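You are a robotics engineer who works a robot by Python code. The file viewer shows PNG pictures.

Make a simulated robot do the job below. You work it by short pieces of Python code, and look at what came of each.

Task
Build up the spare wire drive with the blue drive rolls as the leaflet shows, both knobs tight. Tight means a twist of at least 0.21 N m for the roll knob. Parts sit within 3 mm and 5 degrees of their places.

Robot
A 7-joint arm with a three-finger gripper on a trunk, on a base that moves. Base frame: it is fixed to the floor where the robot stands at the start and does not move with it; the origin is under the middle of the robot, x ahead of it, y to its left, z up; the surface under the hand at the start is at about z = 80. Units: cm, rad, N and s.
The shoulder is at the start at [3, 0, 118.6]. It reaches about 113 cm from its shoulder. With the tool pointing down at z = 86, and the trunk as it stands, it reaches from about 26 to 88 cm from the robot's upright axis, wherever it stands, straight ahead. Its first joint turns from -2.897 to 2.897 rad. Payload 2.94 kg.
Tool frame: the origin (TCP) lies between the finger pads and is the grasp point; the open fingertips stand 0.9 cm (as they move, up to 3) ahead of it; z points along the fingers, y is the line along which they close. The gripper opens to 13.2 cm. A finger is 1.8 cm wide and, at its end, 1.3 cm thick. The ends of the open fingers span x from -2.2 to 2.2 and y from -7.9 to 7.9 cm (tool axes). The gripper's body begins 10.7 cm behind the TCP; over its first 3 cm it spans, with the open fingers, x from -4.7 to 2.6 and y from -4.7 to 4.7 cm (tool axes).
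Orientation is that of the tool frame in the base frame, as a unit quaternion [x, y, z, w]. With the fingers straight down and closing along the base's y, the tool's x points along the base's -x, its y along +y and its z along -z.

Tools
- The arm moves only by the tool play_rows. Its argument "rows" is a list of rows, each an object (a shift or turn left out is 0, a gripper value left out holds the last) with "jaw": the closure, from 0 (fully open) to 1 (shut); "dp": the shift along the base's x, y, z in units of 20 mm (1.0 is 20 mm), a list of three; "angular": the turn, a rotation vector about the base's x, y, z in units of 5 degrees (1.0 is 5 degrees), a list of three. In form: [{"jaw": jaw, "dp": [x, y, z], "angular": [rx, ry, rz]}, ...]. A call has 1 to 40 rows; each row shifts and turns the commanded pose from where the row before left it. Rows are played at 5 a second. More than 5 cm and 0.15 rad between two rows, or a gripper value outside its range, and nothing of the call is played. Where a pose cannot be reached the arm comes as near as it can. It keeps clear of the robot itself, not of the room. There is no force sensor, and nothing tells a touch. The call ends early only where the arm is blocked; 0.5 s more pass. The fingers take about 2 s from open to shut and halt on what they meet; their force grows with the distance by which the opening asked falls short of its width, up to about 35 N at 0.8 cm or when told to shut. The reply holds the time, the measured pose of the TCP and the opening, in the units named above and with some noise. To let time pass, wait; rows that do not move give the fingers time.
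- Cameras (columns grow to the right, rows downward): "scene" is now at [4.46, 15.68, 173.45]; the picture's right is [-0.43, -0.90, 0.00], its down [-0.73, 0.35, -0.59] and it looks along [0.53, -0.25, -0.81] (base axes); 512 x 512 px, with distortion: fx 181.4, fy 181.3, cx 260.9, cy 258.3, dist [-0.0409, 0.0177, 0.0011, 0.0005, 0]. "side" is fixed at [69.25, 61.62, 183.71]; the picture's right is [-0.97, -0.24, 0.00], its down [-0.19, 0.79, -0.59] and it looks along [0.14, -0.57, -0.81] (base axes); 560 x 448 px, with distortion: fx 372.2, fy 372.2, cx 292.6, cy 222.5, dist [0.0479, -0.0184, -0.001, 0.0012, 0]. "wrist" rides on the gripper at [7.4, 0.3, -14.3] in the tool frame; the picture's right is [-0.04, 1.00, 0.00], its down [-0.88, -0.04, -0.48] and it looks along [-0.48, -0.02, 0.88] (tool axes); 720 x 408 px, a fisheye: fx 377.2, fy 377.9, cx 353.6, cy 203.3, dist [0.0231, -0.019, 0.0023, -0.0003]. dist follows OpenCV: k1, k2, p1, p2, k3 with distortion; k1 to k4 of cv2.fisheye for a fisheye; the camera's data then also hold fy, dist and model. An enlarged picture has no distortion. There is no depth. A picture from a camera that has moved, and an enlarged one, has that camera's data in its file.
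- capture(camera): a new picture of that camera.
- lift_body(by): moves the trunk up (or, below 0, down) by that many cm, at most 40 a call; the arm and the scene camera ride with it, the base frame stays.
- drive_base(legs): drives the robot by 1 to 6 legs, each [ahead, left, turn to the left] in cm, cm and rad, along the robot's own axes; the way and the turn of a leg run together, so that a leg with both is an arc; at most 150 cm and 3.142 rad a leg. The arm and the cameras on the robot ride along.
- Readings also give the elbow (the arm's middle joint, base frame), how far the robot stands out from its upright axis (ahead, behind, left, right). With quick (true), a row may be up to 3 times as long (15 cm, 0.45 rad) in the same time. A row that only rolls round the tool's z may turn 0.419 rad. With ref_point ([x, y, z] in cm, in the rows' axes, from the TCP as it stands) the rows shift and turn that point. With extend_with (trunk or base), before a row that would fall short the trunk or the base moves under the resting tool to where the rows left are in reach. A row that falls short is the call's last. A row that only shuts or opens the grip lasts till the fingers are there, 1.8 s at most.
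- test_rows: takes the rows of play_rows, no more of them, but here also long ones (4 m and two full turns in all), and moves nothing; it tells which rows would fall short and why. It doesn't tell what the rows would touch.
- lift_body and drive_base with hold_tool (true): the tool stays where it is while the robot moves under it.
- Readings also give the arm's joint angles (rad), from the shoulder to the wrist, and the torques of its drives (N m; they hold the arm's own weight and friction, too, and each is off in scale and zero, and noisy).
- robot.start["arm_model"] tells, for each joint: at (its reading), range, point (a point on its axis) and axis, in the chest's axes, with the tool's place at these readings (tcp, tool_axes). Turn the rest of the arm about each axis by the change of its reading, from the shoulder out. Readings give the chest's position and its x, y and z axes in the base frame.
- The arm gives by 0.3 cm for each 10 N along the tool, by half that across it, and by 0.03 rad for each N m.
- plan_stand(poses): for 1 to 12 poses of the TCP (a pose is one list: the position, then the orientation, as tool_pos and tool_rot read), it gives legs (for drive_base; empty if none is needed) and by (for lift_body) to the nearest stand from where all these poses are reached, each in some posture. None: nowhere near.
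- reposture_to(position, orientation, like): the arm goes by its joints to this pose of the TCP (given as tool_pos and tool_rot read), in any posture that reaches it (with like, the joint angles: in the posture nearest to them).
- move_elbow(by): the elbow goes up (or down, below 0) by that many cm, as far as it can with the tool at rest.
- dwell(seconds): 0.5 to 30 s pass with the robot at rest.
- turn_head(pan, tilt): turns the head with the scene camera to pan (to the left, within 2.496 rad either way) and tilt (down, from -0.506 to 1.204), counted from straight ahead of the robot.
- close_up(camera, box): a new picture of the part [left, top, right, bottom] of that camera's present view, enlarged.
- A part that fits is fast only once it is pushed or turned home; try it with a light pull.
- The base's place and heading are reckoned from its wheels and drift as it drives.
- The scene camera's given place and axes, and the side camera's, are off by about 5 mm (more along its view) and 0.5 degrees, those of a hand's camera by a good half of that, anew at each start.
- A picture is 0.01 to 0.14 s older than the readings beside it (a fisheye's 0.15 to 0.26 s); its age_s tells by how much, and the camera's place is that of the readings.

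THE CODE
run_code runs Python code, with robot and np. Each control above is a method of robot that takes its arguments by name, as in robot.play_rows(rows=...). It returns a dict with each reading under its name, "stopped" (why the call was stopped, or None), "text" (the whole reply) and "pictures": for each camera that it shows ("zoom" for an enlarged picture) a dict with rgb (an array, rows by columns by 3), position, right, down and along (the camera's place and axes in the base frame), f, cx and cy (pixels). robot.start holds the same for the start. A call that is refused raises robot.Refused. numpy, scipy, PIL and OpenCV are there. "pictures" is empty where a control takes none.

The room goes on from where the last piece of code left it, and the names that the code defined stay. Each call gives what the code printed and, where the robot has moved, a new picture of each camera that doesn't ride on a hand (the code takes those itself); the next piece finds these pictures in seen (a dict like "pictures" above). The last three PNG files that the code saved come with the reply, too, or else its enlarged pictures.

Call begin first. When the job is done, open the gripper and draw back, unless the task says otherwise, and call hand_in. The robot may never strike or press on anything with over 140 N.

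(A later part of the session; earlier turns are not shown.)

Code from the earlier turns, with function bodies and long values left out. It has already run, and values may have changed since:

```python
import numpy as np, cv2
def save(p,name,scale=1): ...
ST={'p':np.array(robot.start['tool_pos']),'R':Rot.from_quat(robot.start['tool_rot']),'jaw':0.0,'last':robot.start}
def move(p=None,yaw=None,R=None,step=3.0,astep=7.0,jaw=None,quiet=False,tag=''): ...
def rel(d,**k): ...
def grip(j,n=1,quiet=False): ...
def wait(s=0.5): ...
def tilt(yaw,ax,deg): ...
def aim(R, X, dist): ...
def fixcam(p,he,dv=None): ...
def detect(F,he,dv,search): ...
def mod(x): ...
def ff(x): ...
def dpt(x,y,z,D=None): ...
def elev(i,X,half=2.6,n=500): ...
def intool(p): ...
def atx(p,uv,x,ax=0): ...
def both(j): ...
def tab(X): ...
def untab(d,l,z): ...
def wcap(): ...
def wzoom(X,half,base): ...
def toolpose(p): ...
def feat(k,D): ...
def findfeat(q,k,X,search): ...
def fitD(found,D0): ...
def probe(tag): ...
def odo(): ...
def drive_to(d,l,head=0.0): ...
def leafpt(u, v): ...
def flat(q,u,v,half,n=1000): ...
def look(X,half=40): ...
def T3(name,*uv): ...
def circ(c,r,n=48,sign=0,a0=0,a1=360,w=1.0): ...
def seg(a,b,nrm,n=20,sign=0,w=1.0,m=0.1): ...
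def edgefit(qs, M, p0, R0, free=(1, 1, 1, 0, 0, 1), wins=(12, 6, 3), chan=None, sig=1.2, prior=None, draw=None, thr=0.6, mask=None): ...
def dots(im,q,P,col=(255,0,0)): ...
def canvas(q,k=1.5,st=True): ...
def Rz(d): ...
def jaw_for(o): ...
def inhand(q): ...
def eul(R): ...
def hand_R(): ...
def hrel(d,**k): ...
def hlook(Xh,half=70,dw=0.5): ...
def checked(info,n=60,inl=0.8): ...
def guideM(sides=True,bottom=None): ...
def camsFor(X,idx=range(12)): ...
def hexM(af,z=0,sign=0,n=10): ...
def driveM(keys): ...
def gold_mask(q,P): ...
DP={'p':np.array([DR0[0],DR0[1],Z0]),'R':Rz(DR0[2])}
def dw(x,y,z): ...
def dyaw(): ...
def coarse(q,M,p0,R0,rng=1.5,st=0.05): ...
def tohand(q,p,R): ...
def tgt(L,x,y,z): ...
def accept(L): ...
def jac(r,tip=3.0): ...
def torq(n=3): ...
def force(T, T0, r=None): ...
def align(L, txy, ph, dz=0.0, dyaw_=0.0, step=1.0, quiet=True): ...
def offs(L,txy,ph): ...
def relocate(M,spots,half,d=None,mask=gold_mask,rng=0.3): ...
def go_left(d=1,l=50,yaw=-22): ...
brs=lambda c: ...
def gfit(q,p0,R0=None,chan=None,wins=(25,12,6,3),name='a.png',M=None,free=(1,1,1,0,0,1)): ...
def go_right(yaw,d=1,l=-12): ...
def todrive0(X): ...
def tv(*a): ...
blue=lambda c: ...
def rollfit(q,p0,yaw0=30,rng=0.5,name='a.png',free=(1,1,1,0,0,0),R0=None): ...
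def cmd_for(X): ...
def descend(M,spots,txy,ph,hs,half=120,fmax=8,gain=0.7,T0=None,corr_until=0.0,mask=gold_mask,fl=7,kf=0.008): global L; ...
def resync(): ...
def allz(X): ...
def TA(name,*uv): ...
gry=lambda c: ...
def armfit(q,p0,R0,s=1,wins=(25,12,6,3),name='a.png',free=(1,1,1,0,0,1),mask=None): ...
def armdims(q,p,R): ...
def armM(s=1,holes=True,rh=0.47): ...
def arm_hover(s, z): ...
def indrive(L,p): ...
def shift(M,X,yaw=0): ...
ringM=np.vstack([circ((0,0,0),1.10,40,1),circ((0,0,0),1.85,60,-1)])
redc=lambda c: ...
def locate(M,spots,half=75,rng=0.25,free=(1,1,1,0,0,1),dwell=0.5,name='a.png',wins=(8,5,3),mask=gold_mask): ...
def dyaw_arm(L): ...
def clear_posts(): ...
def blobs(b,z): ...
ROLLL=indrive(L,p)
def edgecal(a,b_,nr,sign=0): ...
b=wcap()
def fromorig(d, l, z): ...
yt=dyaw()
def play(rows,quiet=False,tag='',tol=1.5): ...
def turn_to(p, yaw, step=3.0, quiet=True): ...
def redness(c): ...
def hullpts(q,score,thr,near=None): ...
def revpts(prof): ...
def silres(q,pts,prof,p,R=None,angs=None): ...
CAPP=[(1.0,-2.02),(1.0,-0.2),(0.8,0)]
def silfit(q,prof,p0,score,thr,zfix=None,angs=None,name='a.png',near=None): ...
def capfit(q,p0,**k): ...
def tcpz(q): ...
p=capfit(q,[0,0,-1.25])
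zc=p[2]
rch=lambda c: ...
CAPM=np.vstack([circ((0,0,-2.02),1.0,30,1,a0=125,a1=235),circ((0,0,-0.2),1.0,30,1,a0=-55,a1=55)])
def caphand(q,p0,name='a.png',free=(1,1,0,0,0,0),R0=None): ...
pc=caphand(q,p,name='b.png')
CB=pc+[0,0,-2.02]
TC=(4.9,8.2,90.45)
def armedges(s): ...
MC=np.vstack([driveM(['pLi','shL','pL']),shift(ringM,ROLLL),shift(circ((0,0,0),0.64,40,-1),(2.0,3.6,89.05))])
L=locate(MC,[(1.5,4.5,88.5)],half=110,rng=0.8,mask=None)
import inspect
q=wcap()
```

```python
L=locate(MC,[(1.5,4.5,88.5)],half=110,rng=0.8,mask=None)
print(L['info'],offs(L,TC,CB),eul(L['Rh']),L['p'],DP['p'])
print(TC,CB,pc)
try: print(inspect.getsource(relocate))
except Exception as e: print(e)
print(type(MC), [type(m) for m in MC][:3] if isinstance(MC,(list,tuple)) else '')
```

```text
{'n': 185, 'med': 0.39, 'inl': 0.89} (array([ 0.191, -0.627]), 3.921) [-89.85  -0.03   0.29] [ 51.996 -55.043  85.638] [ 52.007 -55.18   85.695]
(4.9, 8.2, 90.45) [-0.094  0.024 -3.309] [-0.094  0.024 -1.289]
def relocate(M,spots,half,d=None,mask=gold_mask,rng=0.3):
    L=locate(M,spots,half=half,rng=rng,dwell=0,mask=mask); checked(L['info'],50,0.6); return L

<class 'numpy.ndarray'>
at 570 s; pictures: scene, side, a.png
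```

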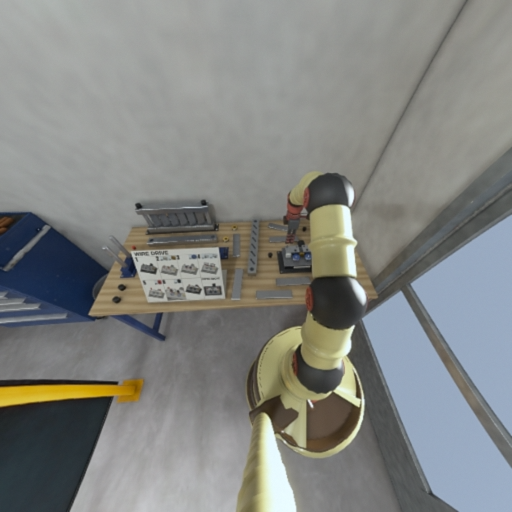

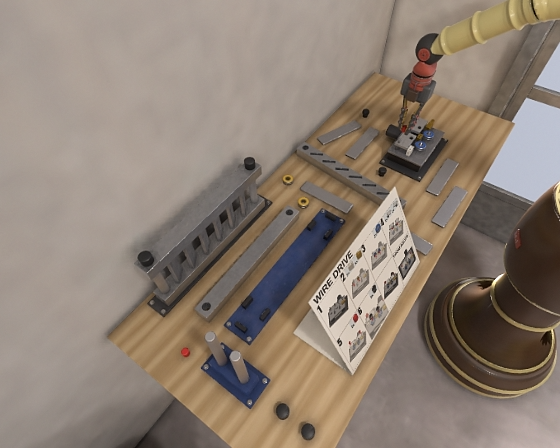

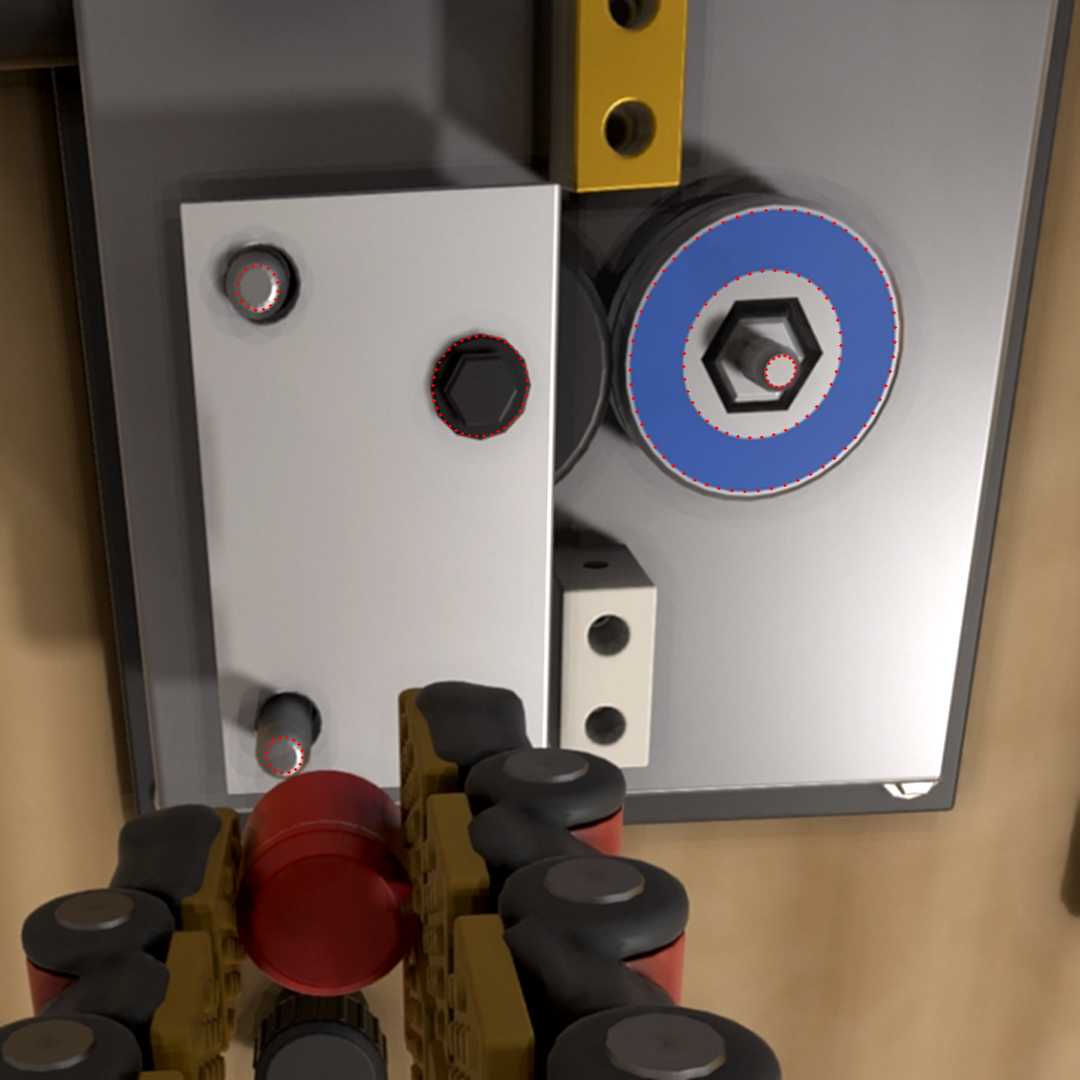

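```python
accept(L)
align(L,TC,CB,dz=-1.5)
L=locate(MC,[(1.5,4.5,88.5)],half=110,rng=0.4,mask=None)
print(L['info'],offs(L,TC,CB),eul(L['Rh']))
accept(L)
align(L,TC,CB,dz=-1.2)
L=locate(MC,[(1.5,4.5,88.5)],half=110,rng=0.4,mask=None,name='b.png')
print(L['info'],offs(L,TC,CB),eul(L['Rh']))
q=hlook(pc+np.array([0,0,-1]),50); 
pc2=caphand(q,pc,name='c.png')
```

```text
off [ 0.191 -0.627] height 3.921 yaw [-89.85  -0.03   0.29] {'n': 185, 'med': 0.39, 'inl': 0.89}
{'n': 180, 'med': 0.36, 'inl': 0.88} (array([0.031, 0.063]), 2.435) [-89.54   0.02   0.35]
  off [0.031 0.063] height 2.435 yaw [-89.54   0.02   0.35] {'n': 180, 'med': 0.36, 'inl': 0.88}
{'n': 181, 'med': 0.37, 'inl': 0.82} (array([-0.059,  0.074]), 1.253) [-90.08   0.09   0.37]
cap [-0.094  0.02  -1.289] [ 0.  0. -0.] {'n': 60, 'med': 0.33, 'inl': 1.0}
at 573 s; pictures: scene, side, a.png, b.png, c.png
```

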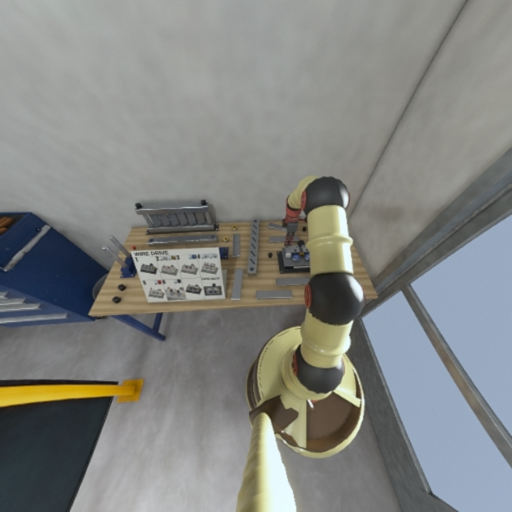

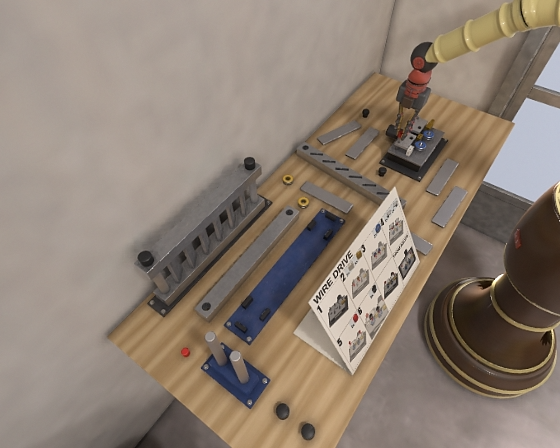

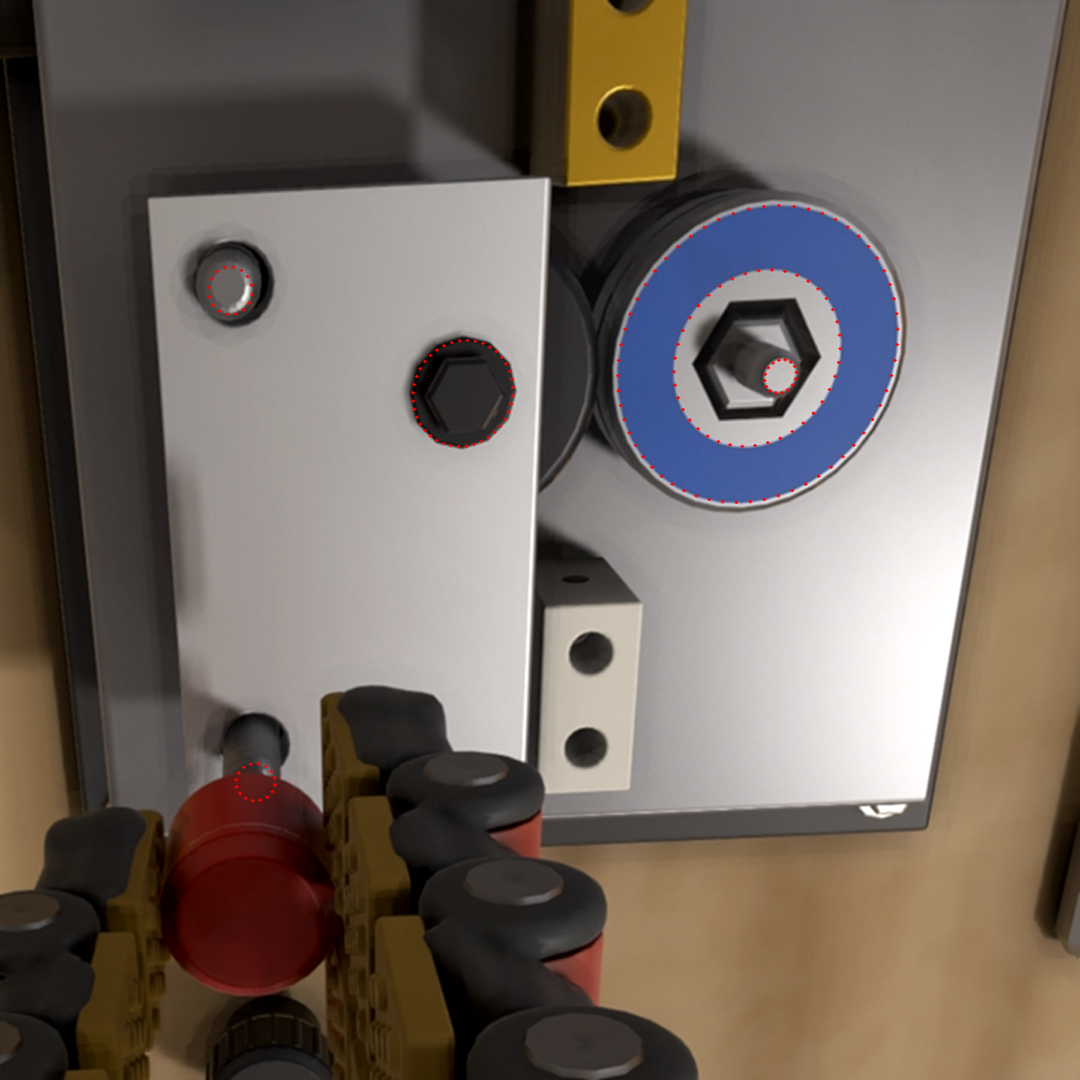

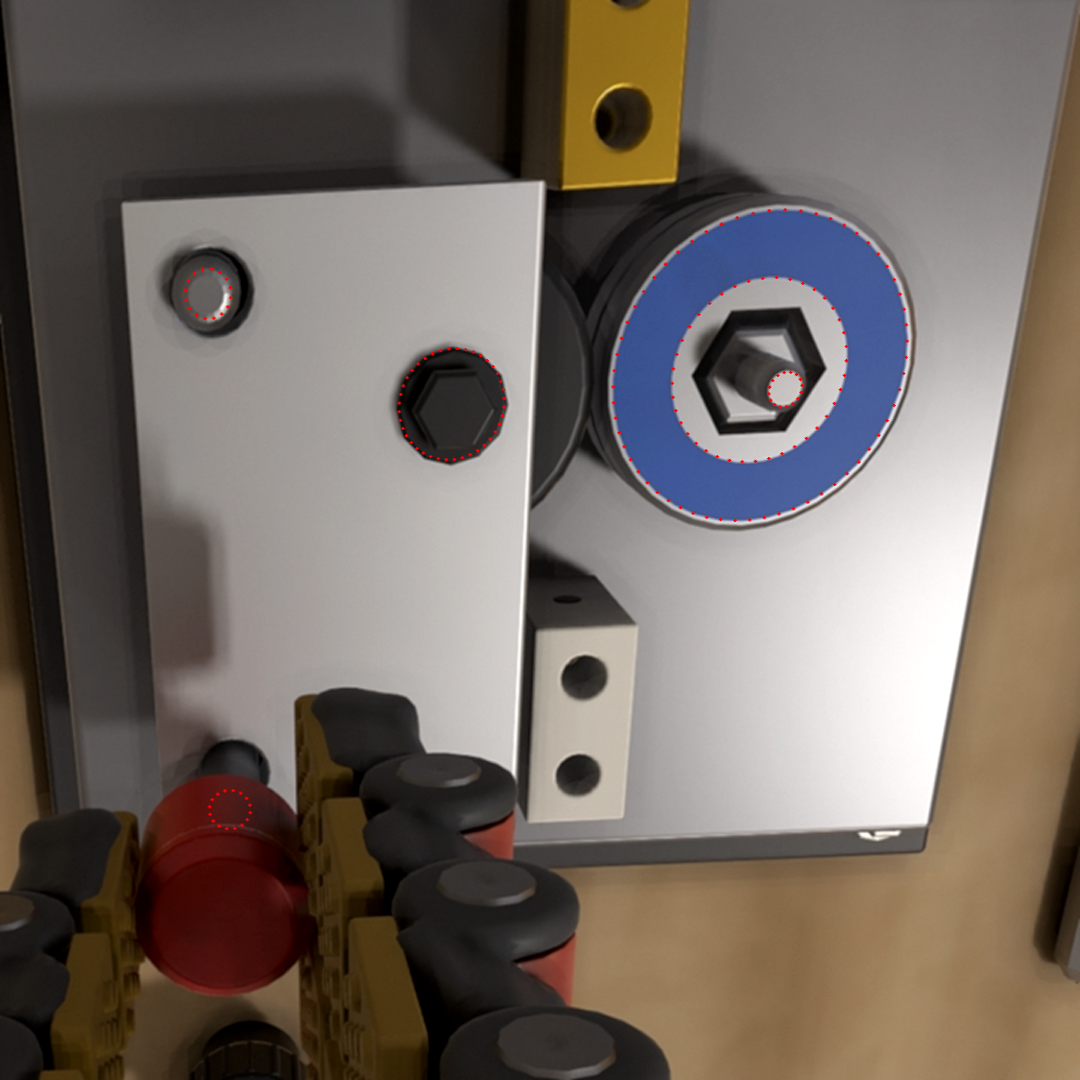

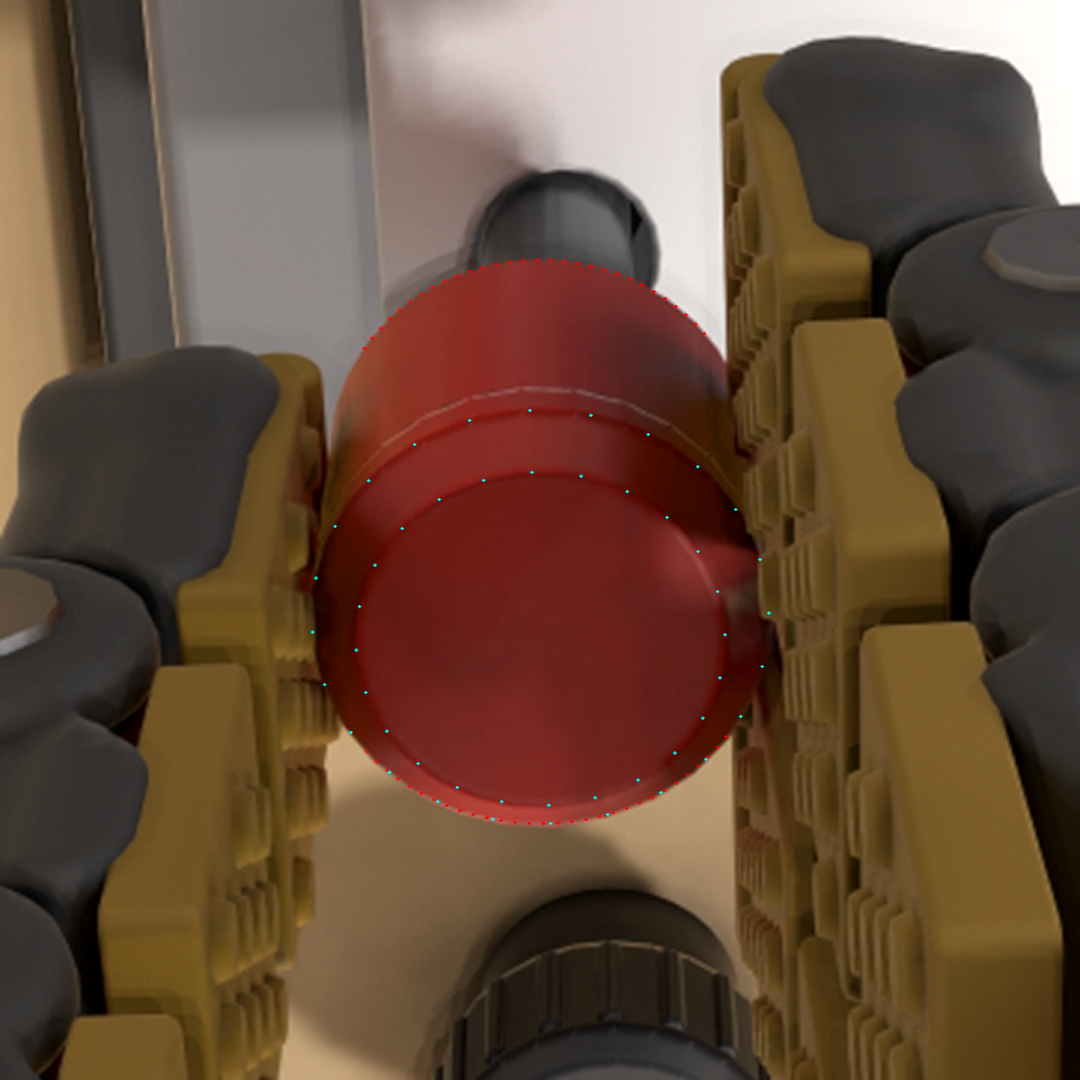

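```python
print(MC.shape)
MC2=MC[np.hypot(MC[:,0]-4.9,MC[:,1]-8.2)>1.0]
print(MC2.shape)
accept(L)
T0=descend(MC2,[(1.5,4.5,88.5)],TC,CB,[0.7,0.3,0.0,-0.3,-0.6,-0.9],half=115,fmax=9,gain=0.7,corr_until=0.25,mask=None)
```

```text
(188, 11)
(172, 11)
want 0.7 got (array([0.016, 0.015]), 0.682) rot [-89.99   0.07   0.25] F [0. 0. 0.] 0.84 open 1.96
want 0.3 got (array([-0.032, -0.029]), 0.308) rot [-90.02   0.1    0.3 ] F [0.  0.  0.4] 0.82 open 1.96
want 0.0 got (array([0.02 , 0.017]), 0.073) rot [-90.05   0.12   0.33] F [ 0.1 -0.   0.2] 0.81 open 1.96
want -0.3 got (array([-0.025, -0.011]), -0.404) rot [-90.04   0.13   0.35] F [ 1.  -0.3  0.2] 0.82 open 1.96
want -0.6 got (array([-0.022,  0.013]), -0.616) rot [-90.03   0.1    0.26] F [1.9 0.4 0.2] 0.81 open 1.96
want -0.9 got (array([-0.024,  0.027]), -0.897) rot [-90.06   0.23   0.25] F [2.3 1.1 0.7] 0.81 open 1.96
at 583 s; pictures: scene, side, a.png
```

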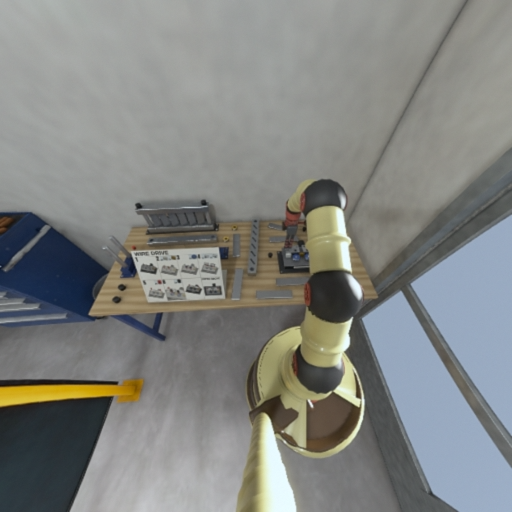

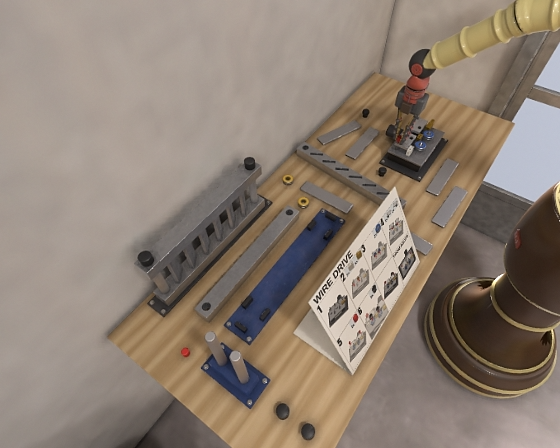

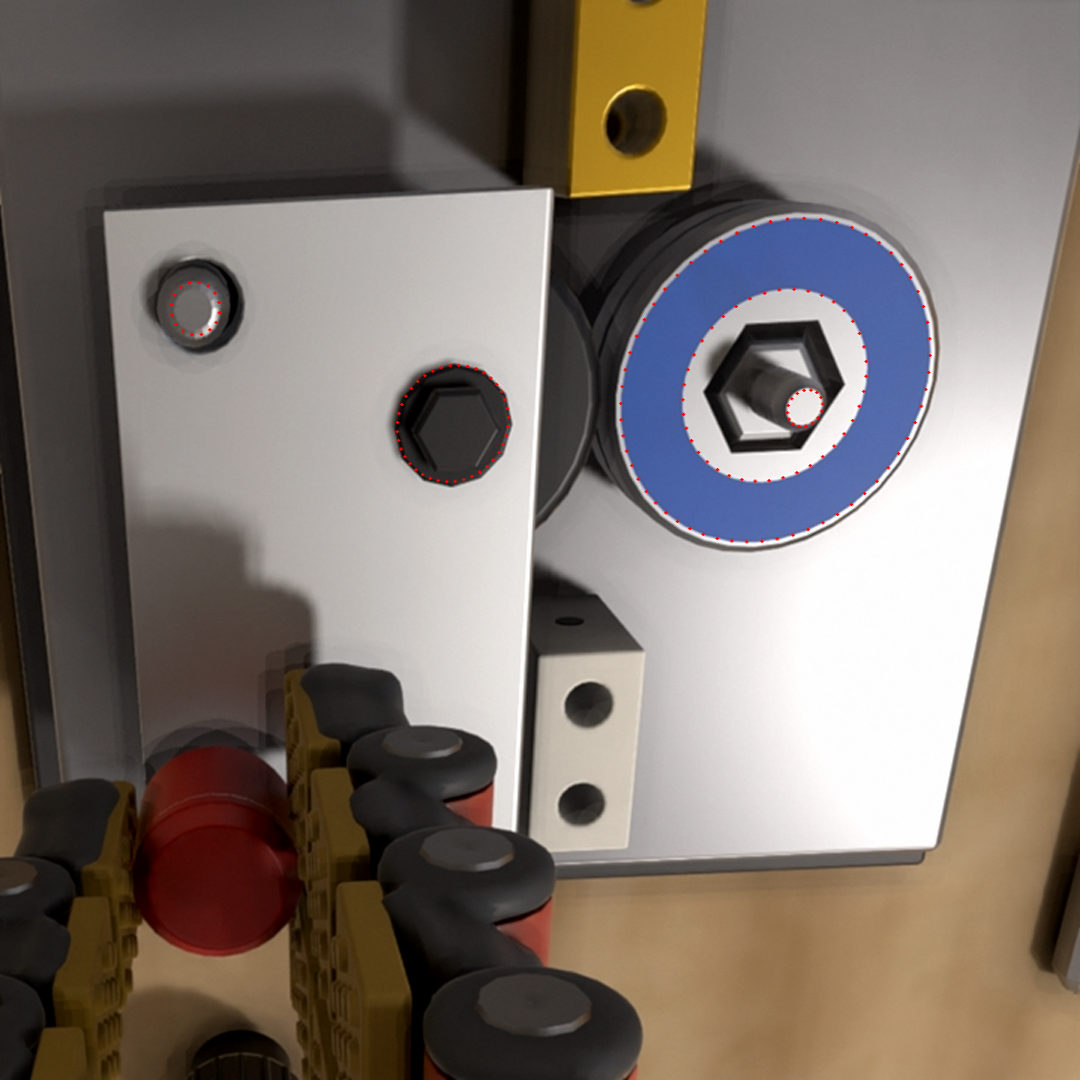

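```python
T0=descend(MC2,[(1.5,4.5,88.5)],TC,CB,[-1.1,-1.25,-1.4,-1.5],half=115,fmax=7,gain=0.7,T0=T0,corr_until=0.25,mask=None)
q=hlook(pc+np.array([0,0,-1]),50); 
pc2=caphand(q,pc,name='c.png',free=(1,1,1,0,0,0)); print(ST['p'],ST['last']['tool_pos'])
```

```text
want -1.1 got (array([-0.023, -0.009]), -1.098) rot [-90.03   0.11   0.36] F [ 2.1 -0.8  0.6] 0.81 open 1.96
want -1.25 got (array([-0.024,  0.009]), -1.307) rot [-90.06   0.17   0.19] F [2.2 0.4 0.6] 0.81 open 1.96
want -1.4 got (array([-0.022,  0.021]), -1.385) rot [-90.04   0.2    0.24] F [2.4 0.9 0.9] 0.82 open 1.96
want -1.5 got (array([-0.024,  0.029]), -1.466) rot [-90.04   0.13   0.3 ] F [2.5 1.2 0.7] 0.81 open 1.96
cap [-0.102  0.022 -1.269] [ 0.  0. -0.] {'n': 57, 'med': 0.29, 'inl': 1.0}
[ 59.908 -49.087  92.136] [59.73, -48.74, 92.21]
at 590 s; pictures: scene, side, a.png, c.png
```

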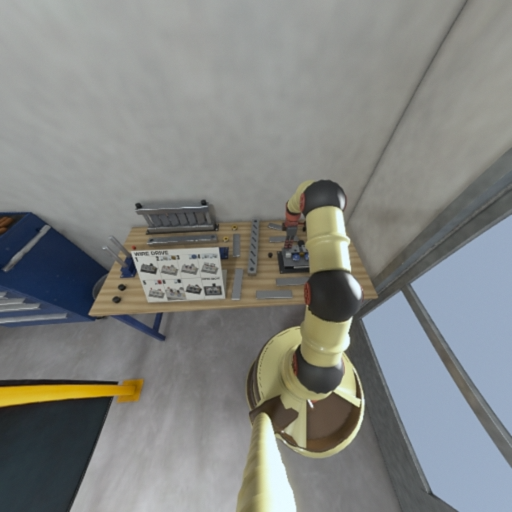

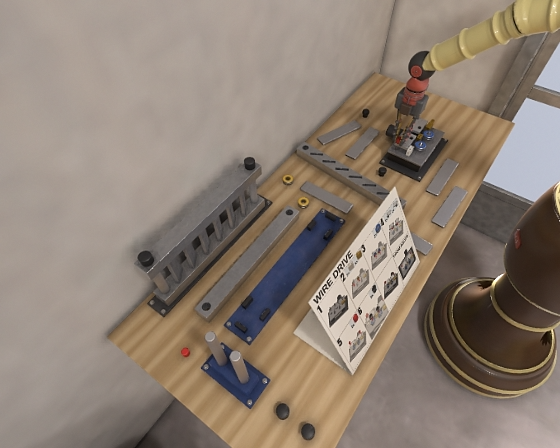

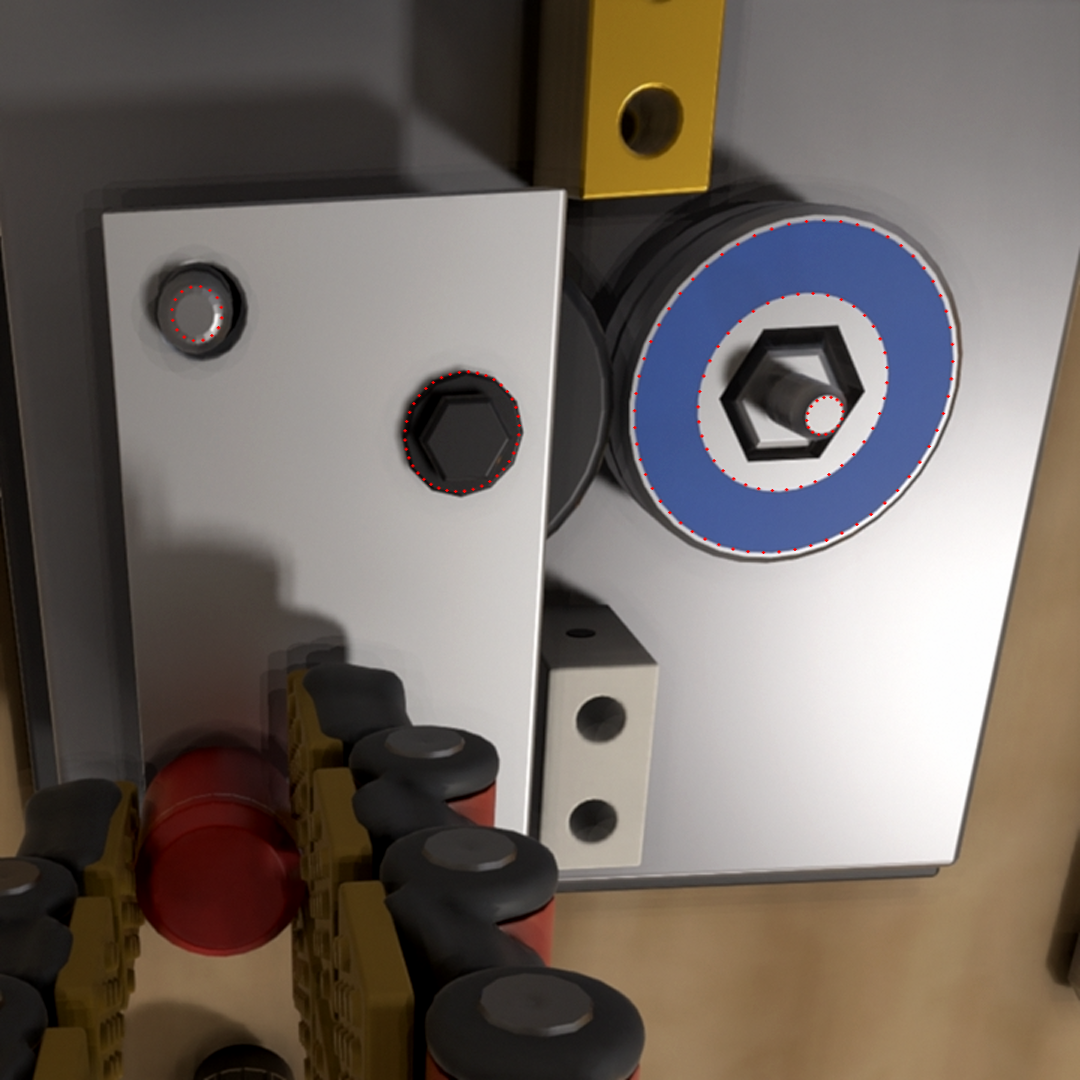

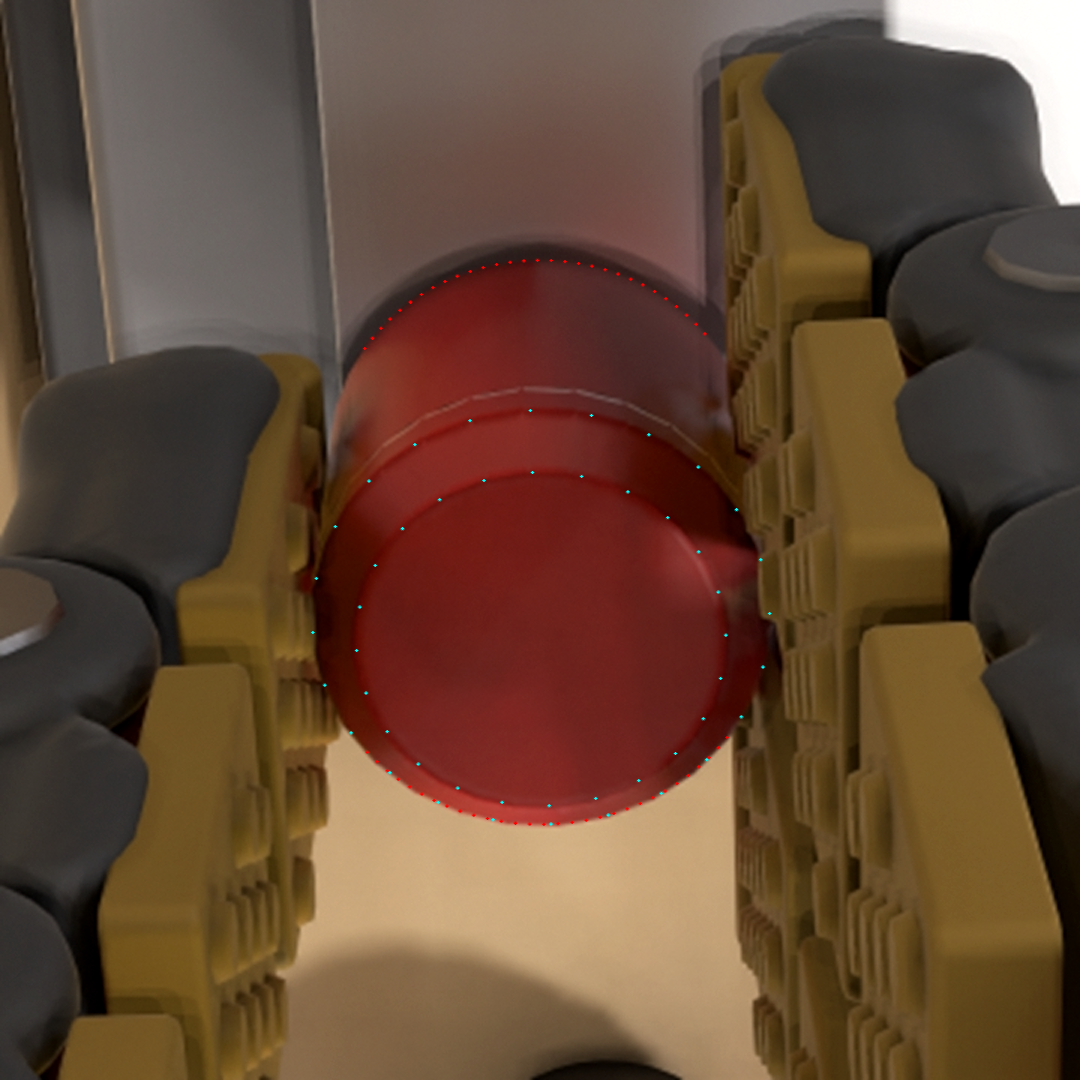

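```python
for i in range(8):
    rel([0,0,-0.1],step=0.25,quiet=True)
    T=torq(2); L=relocate(MC2,[(1.5,4.5,88.5)],115,None,None); F=force(T,T0)
    print(i,round(ST['p'][2],2),offs(L,TC,CB),eul(L['Rh']),F,ST['last']['opening'])
    if F[2]>14: break
q=hlook(pc+np.array([0,0,-1]),50); 
pc2=caphand(q,pc,name='c.png',free=(1,1,1,0,0,0))
```

```text
0 92.04 (array([-0.081, -0.029]), -1.56) [-90.07   0.09   0.38] [-0.2 -0.2  0.6] 1.96
1 91.94 (array([-0.052,  0.003]), -1.564) [-90.05   0.11   0.36] [0.8 0.5 2.5] 1.96
2 91.84 (array([-0.051,  0.028]), -1.578) [-90.    -0.01   0.2 ] [-0.8  1.8  5. ] 1.96
3 91.74 (array([-0.057,  0.025]), -1.58) [-90.05   0.1    0.35] [1.1 0.8 6.7] 1.96
4 91.64 (array([-0.047,  0.035]), -1.576) [-90.     0.08   0.34] [1.3 1.  8.1] 1.96
5 91.54 (array([-0.048,  0.039]), -1.573) [-89.99  -0.09   0.25] [-1.1  4.3 11.3] 1.96
6 91.44 (array([-0.05 ,  0.034]), -1.577) [-90.01  -0.09   0.22] [-1.7  5.2 13.2] 1.96
7 91.34 (array([-0.043,  0.041]), -1.571) [-89.97  -0.08   0.21] [ 0.3  5.7 15.2] 1.96
cap [-0.094  0.026 -1.271] [ 0.  0. -0.] {'n': 51, 'med': 0.29, 'inl': 1.0}
at 601 s; pictures: scene, side, a.png, c.png
```

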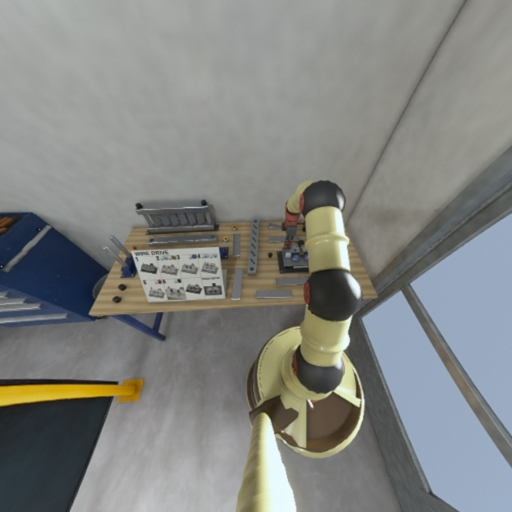

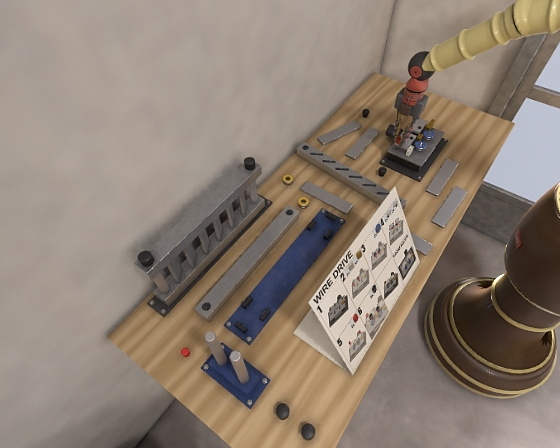

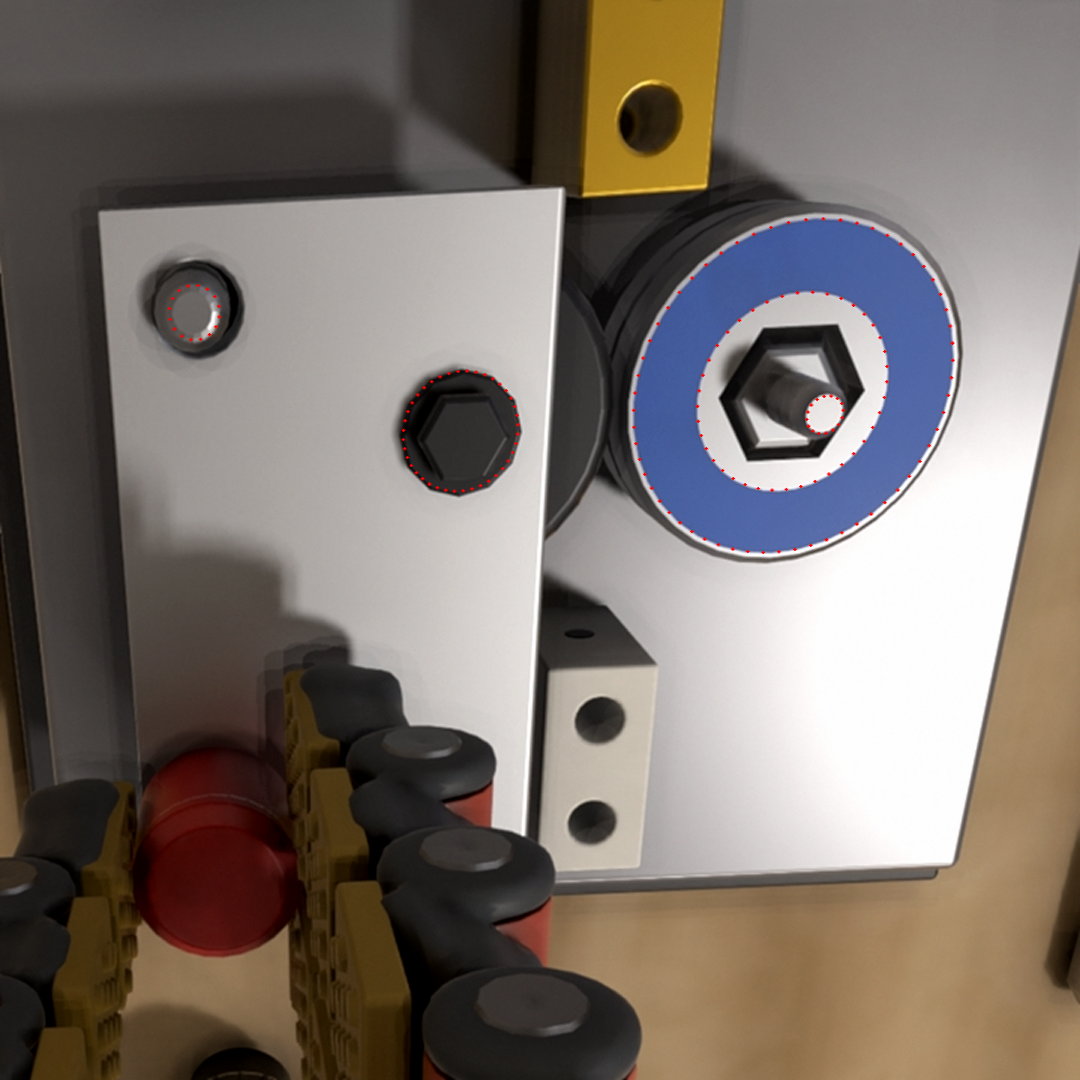

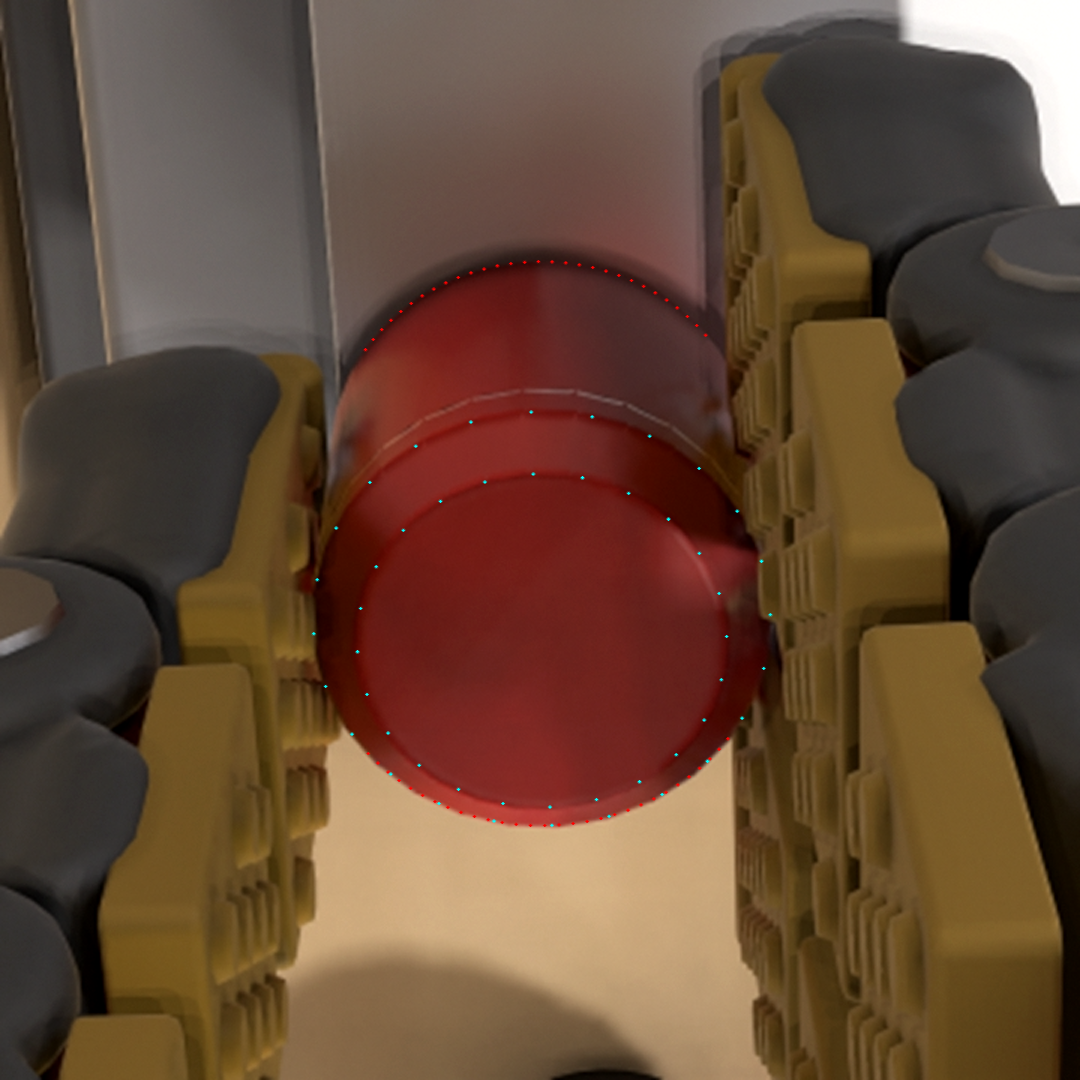

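```python
rel([0,0,0.6],step=0.25,quiet=True)
for i in range(4):
    T=torq(2); L=relocate(MC2,[(1.5,4.5,88.5)],115,None,None); F=force(T,T0)
    print(i,round(ST['p'][2],2),offs(L,TC,CB),eul(L['Rh']),F,ST['last']['opening'])
    if i<3: rel([0,0,0.12],step=0.25,quiet=True)
```

```text
0 91.94 (array([-0.068,  0.01 ]), -1.523) [-90.    -0.09   0.29] [-0.9  2.6  4.1] 1.96
1 92.06 (array([-0.07 ,  0.009]), -1.532) [-90.02  -0.02   0.27] [-1.9  1.2  0.5] 1.96
2 92.18 (array([-0.07 ,  0.008]), -1.528) [-90.02  -0.02   0.29] [-2.7  0.5 -1.5] 1.96
3 92.3 (array([-0.073,  0.004]), -1.517) [-90.05   0.2    0.32] [ 0.7  0.7 -5.7] 1.96
at 607 s; pictures: scene, side, a.png
```

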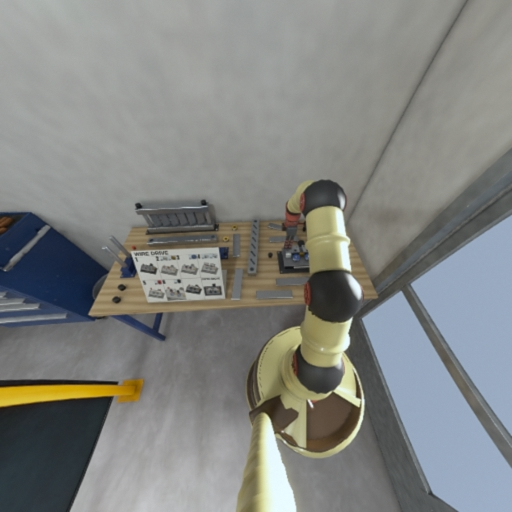

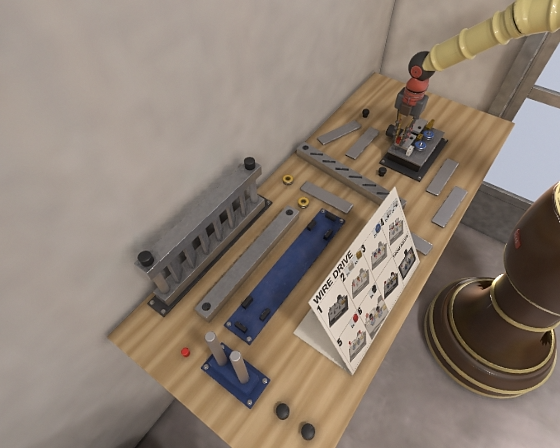

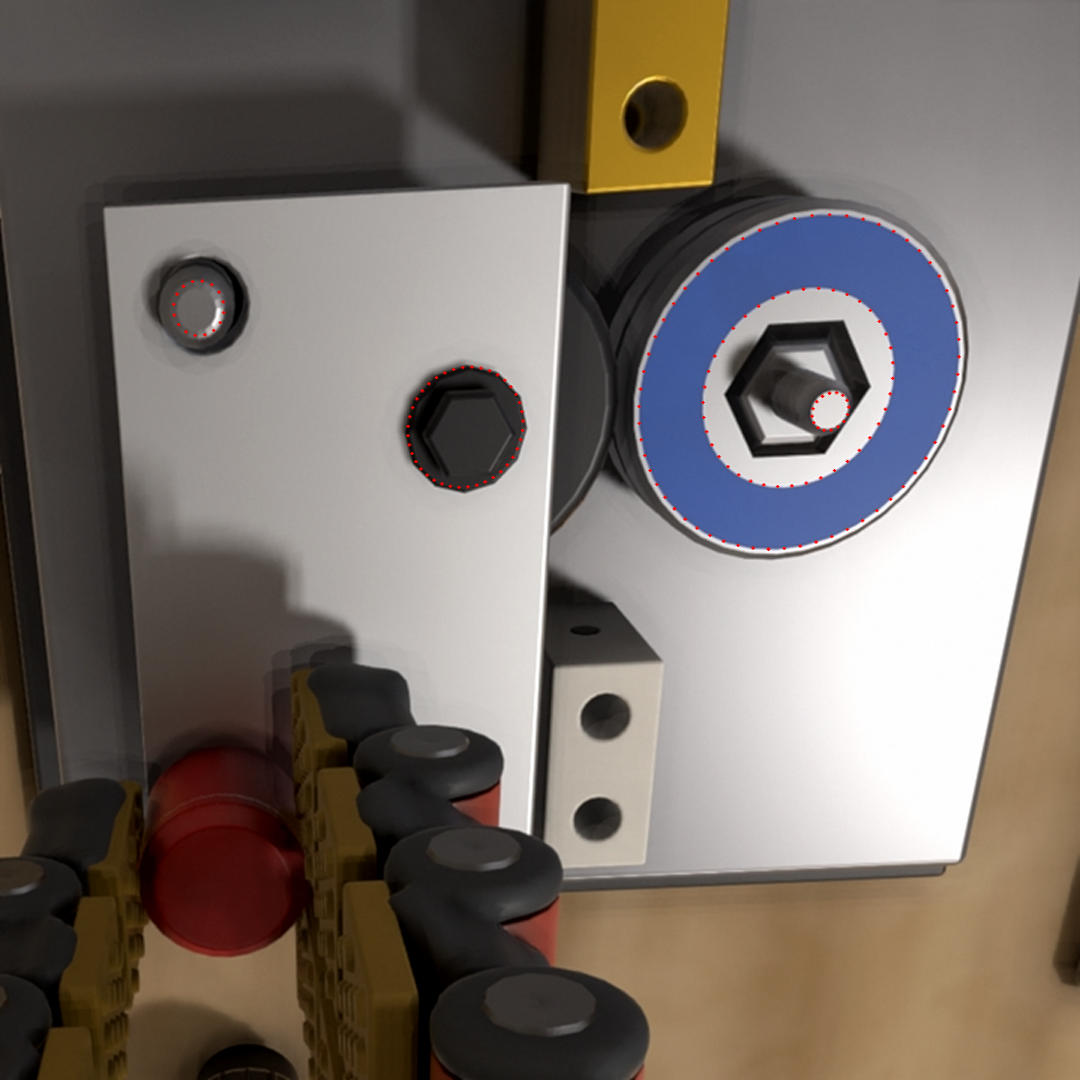

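```python
rel([0,0,-0.33],step=0.25,quiet=True)
grip(jaw_for(3.4)); wait(0.5)
rel([0,0,5],step=1.5)
L=locate(MC2,[(1.5,4.5,88.5)],half=120,rng=0.4,mask=None); accept(L)
q=look(dw(4.9,8.2,90),40)
CAPL=capfit(q,dw(4.9,8.2,90.9),name='b.png'); print(CAPL, indrive(CAPL) if isinstance(CAPL,np.ndarray) else '')
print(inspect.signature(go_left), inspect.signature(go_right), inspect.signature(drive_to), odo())
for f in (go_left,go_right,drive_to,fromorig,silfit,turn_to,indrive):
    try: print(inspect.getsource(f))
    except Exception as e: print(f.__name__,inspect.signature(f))
```

```text
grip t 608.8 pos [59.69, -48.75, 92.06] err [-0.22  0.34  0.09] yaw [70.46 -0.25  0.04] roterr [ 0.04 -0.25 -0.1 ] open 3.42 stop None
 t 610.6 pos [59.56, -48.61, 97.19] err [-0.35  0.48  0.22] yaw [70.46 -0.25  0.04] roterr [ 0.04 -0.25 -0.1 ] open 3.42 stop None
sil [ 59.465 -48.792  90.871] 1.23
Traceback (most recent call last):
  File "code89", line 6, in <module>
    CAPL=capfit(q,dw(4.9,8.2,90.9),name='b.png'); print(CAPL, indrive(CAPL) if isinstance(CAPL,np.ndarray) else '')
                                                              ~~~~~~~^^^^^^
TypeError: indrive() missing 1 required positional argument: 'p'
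at 612 s; pictures: scene, side, a.png, b.png
```

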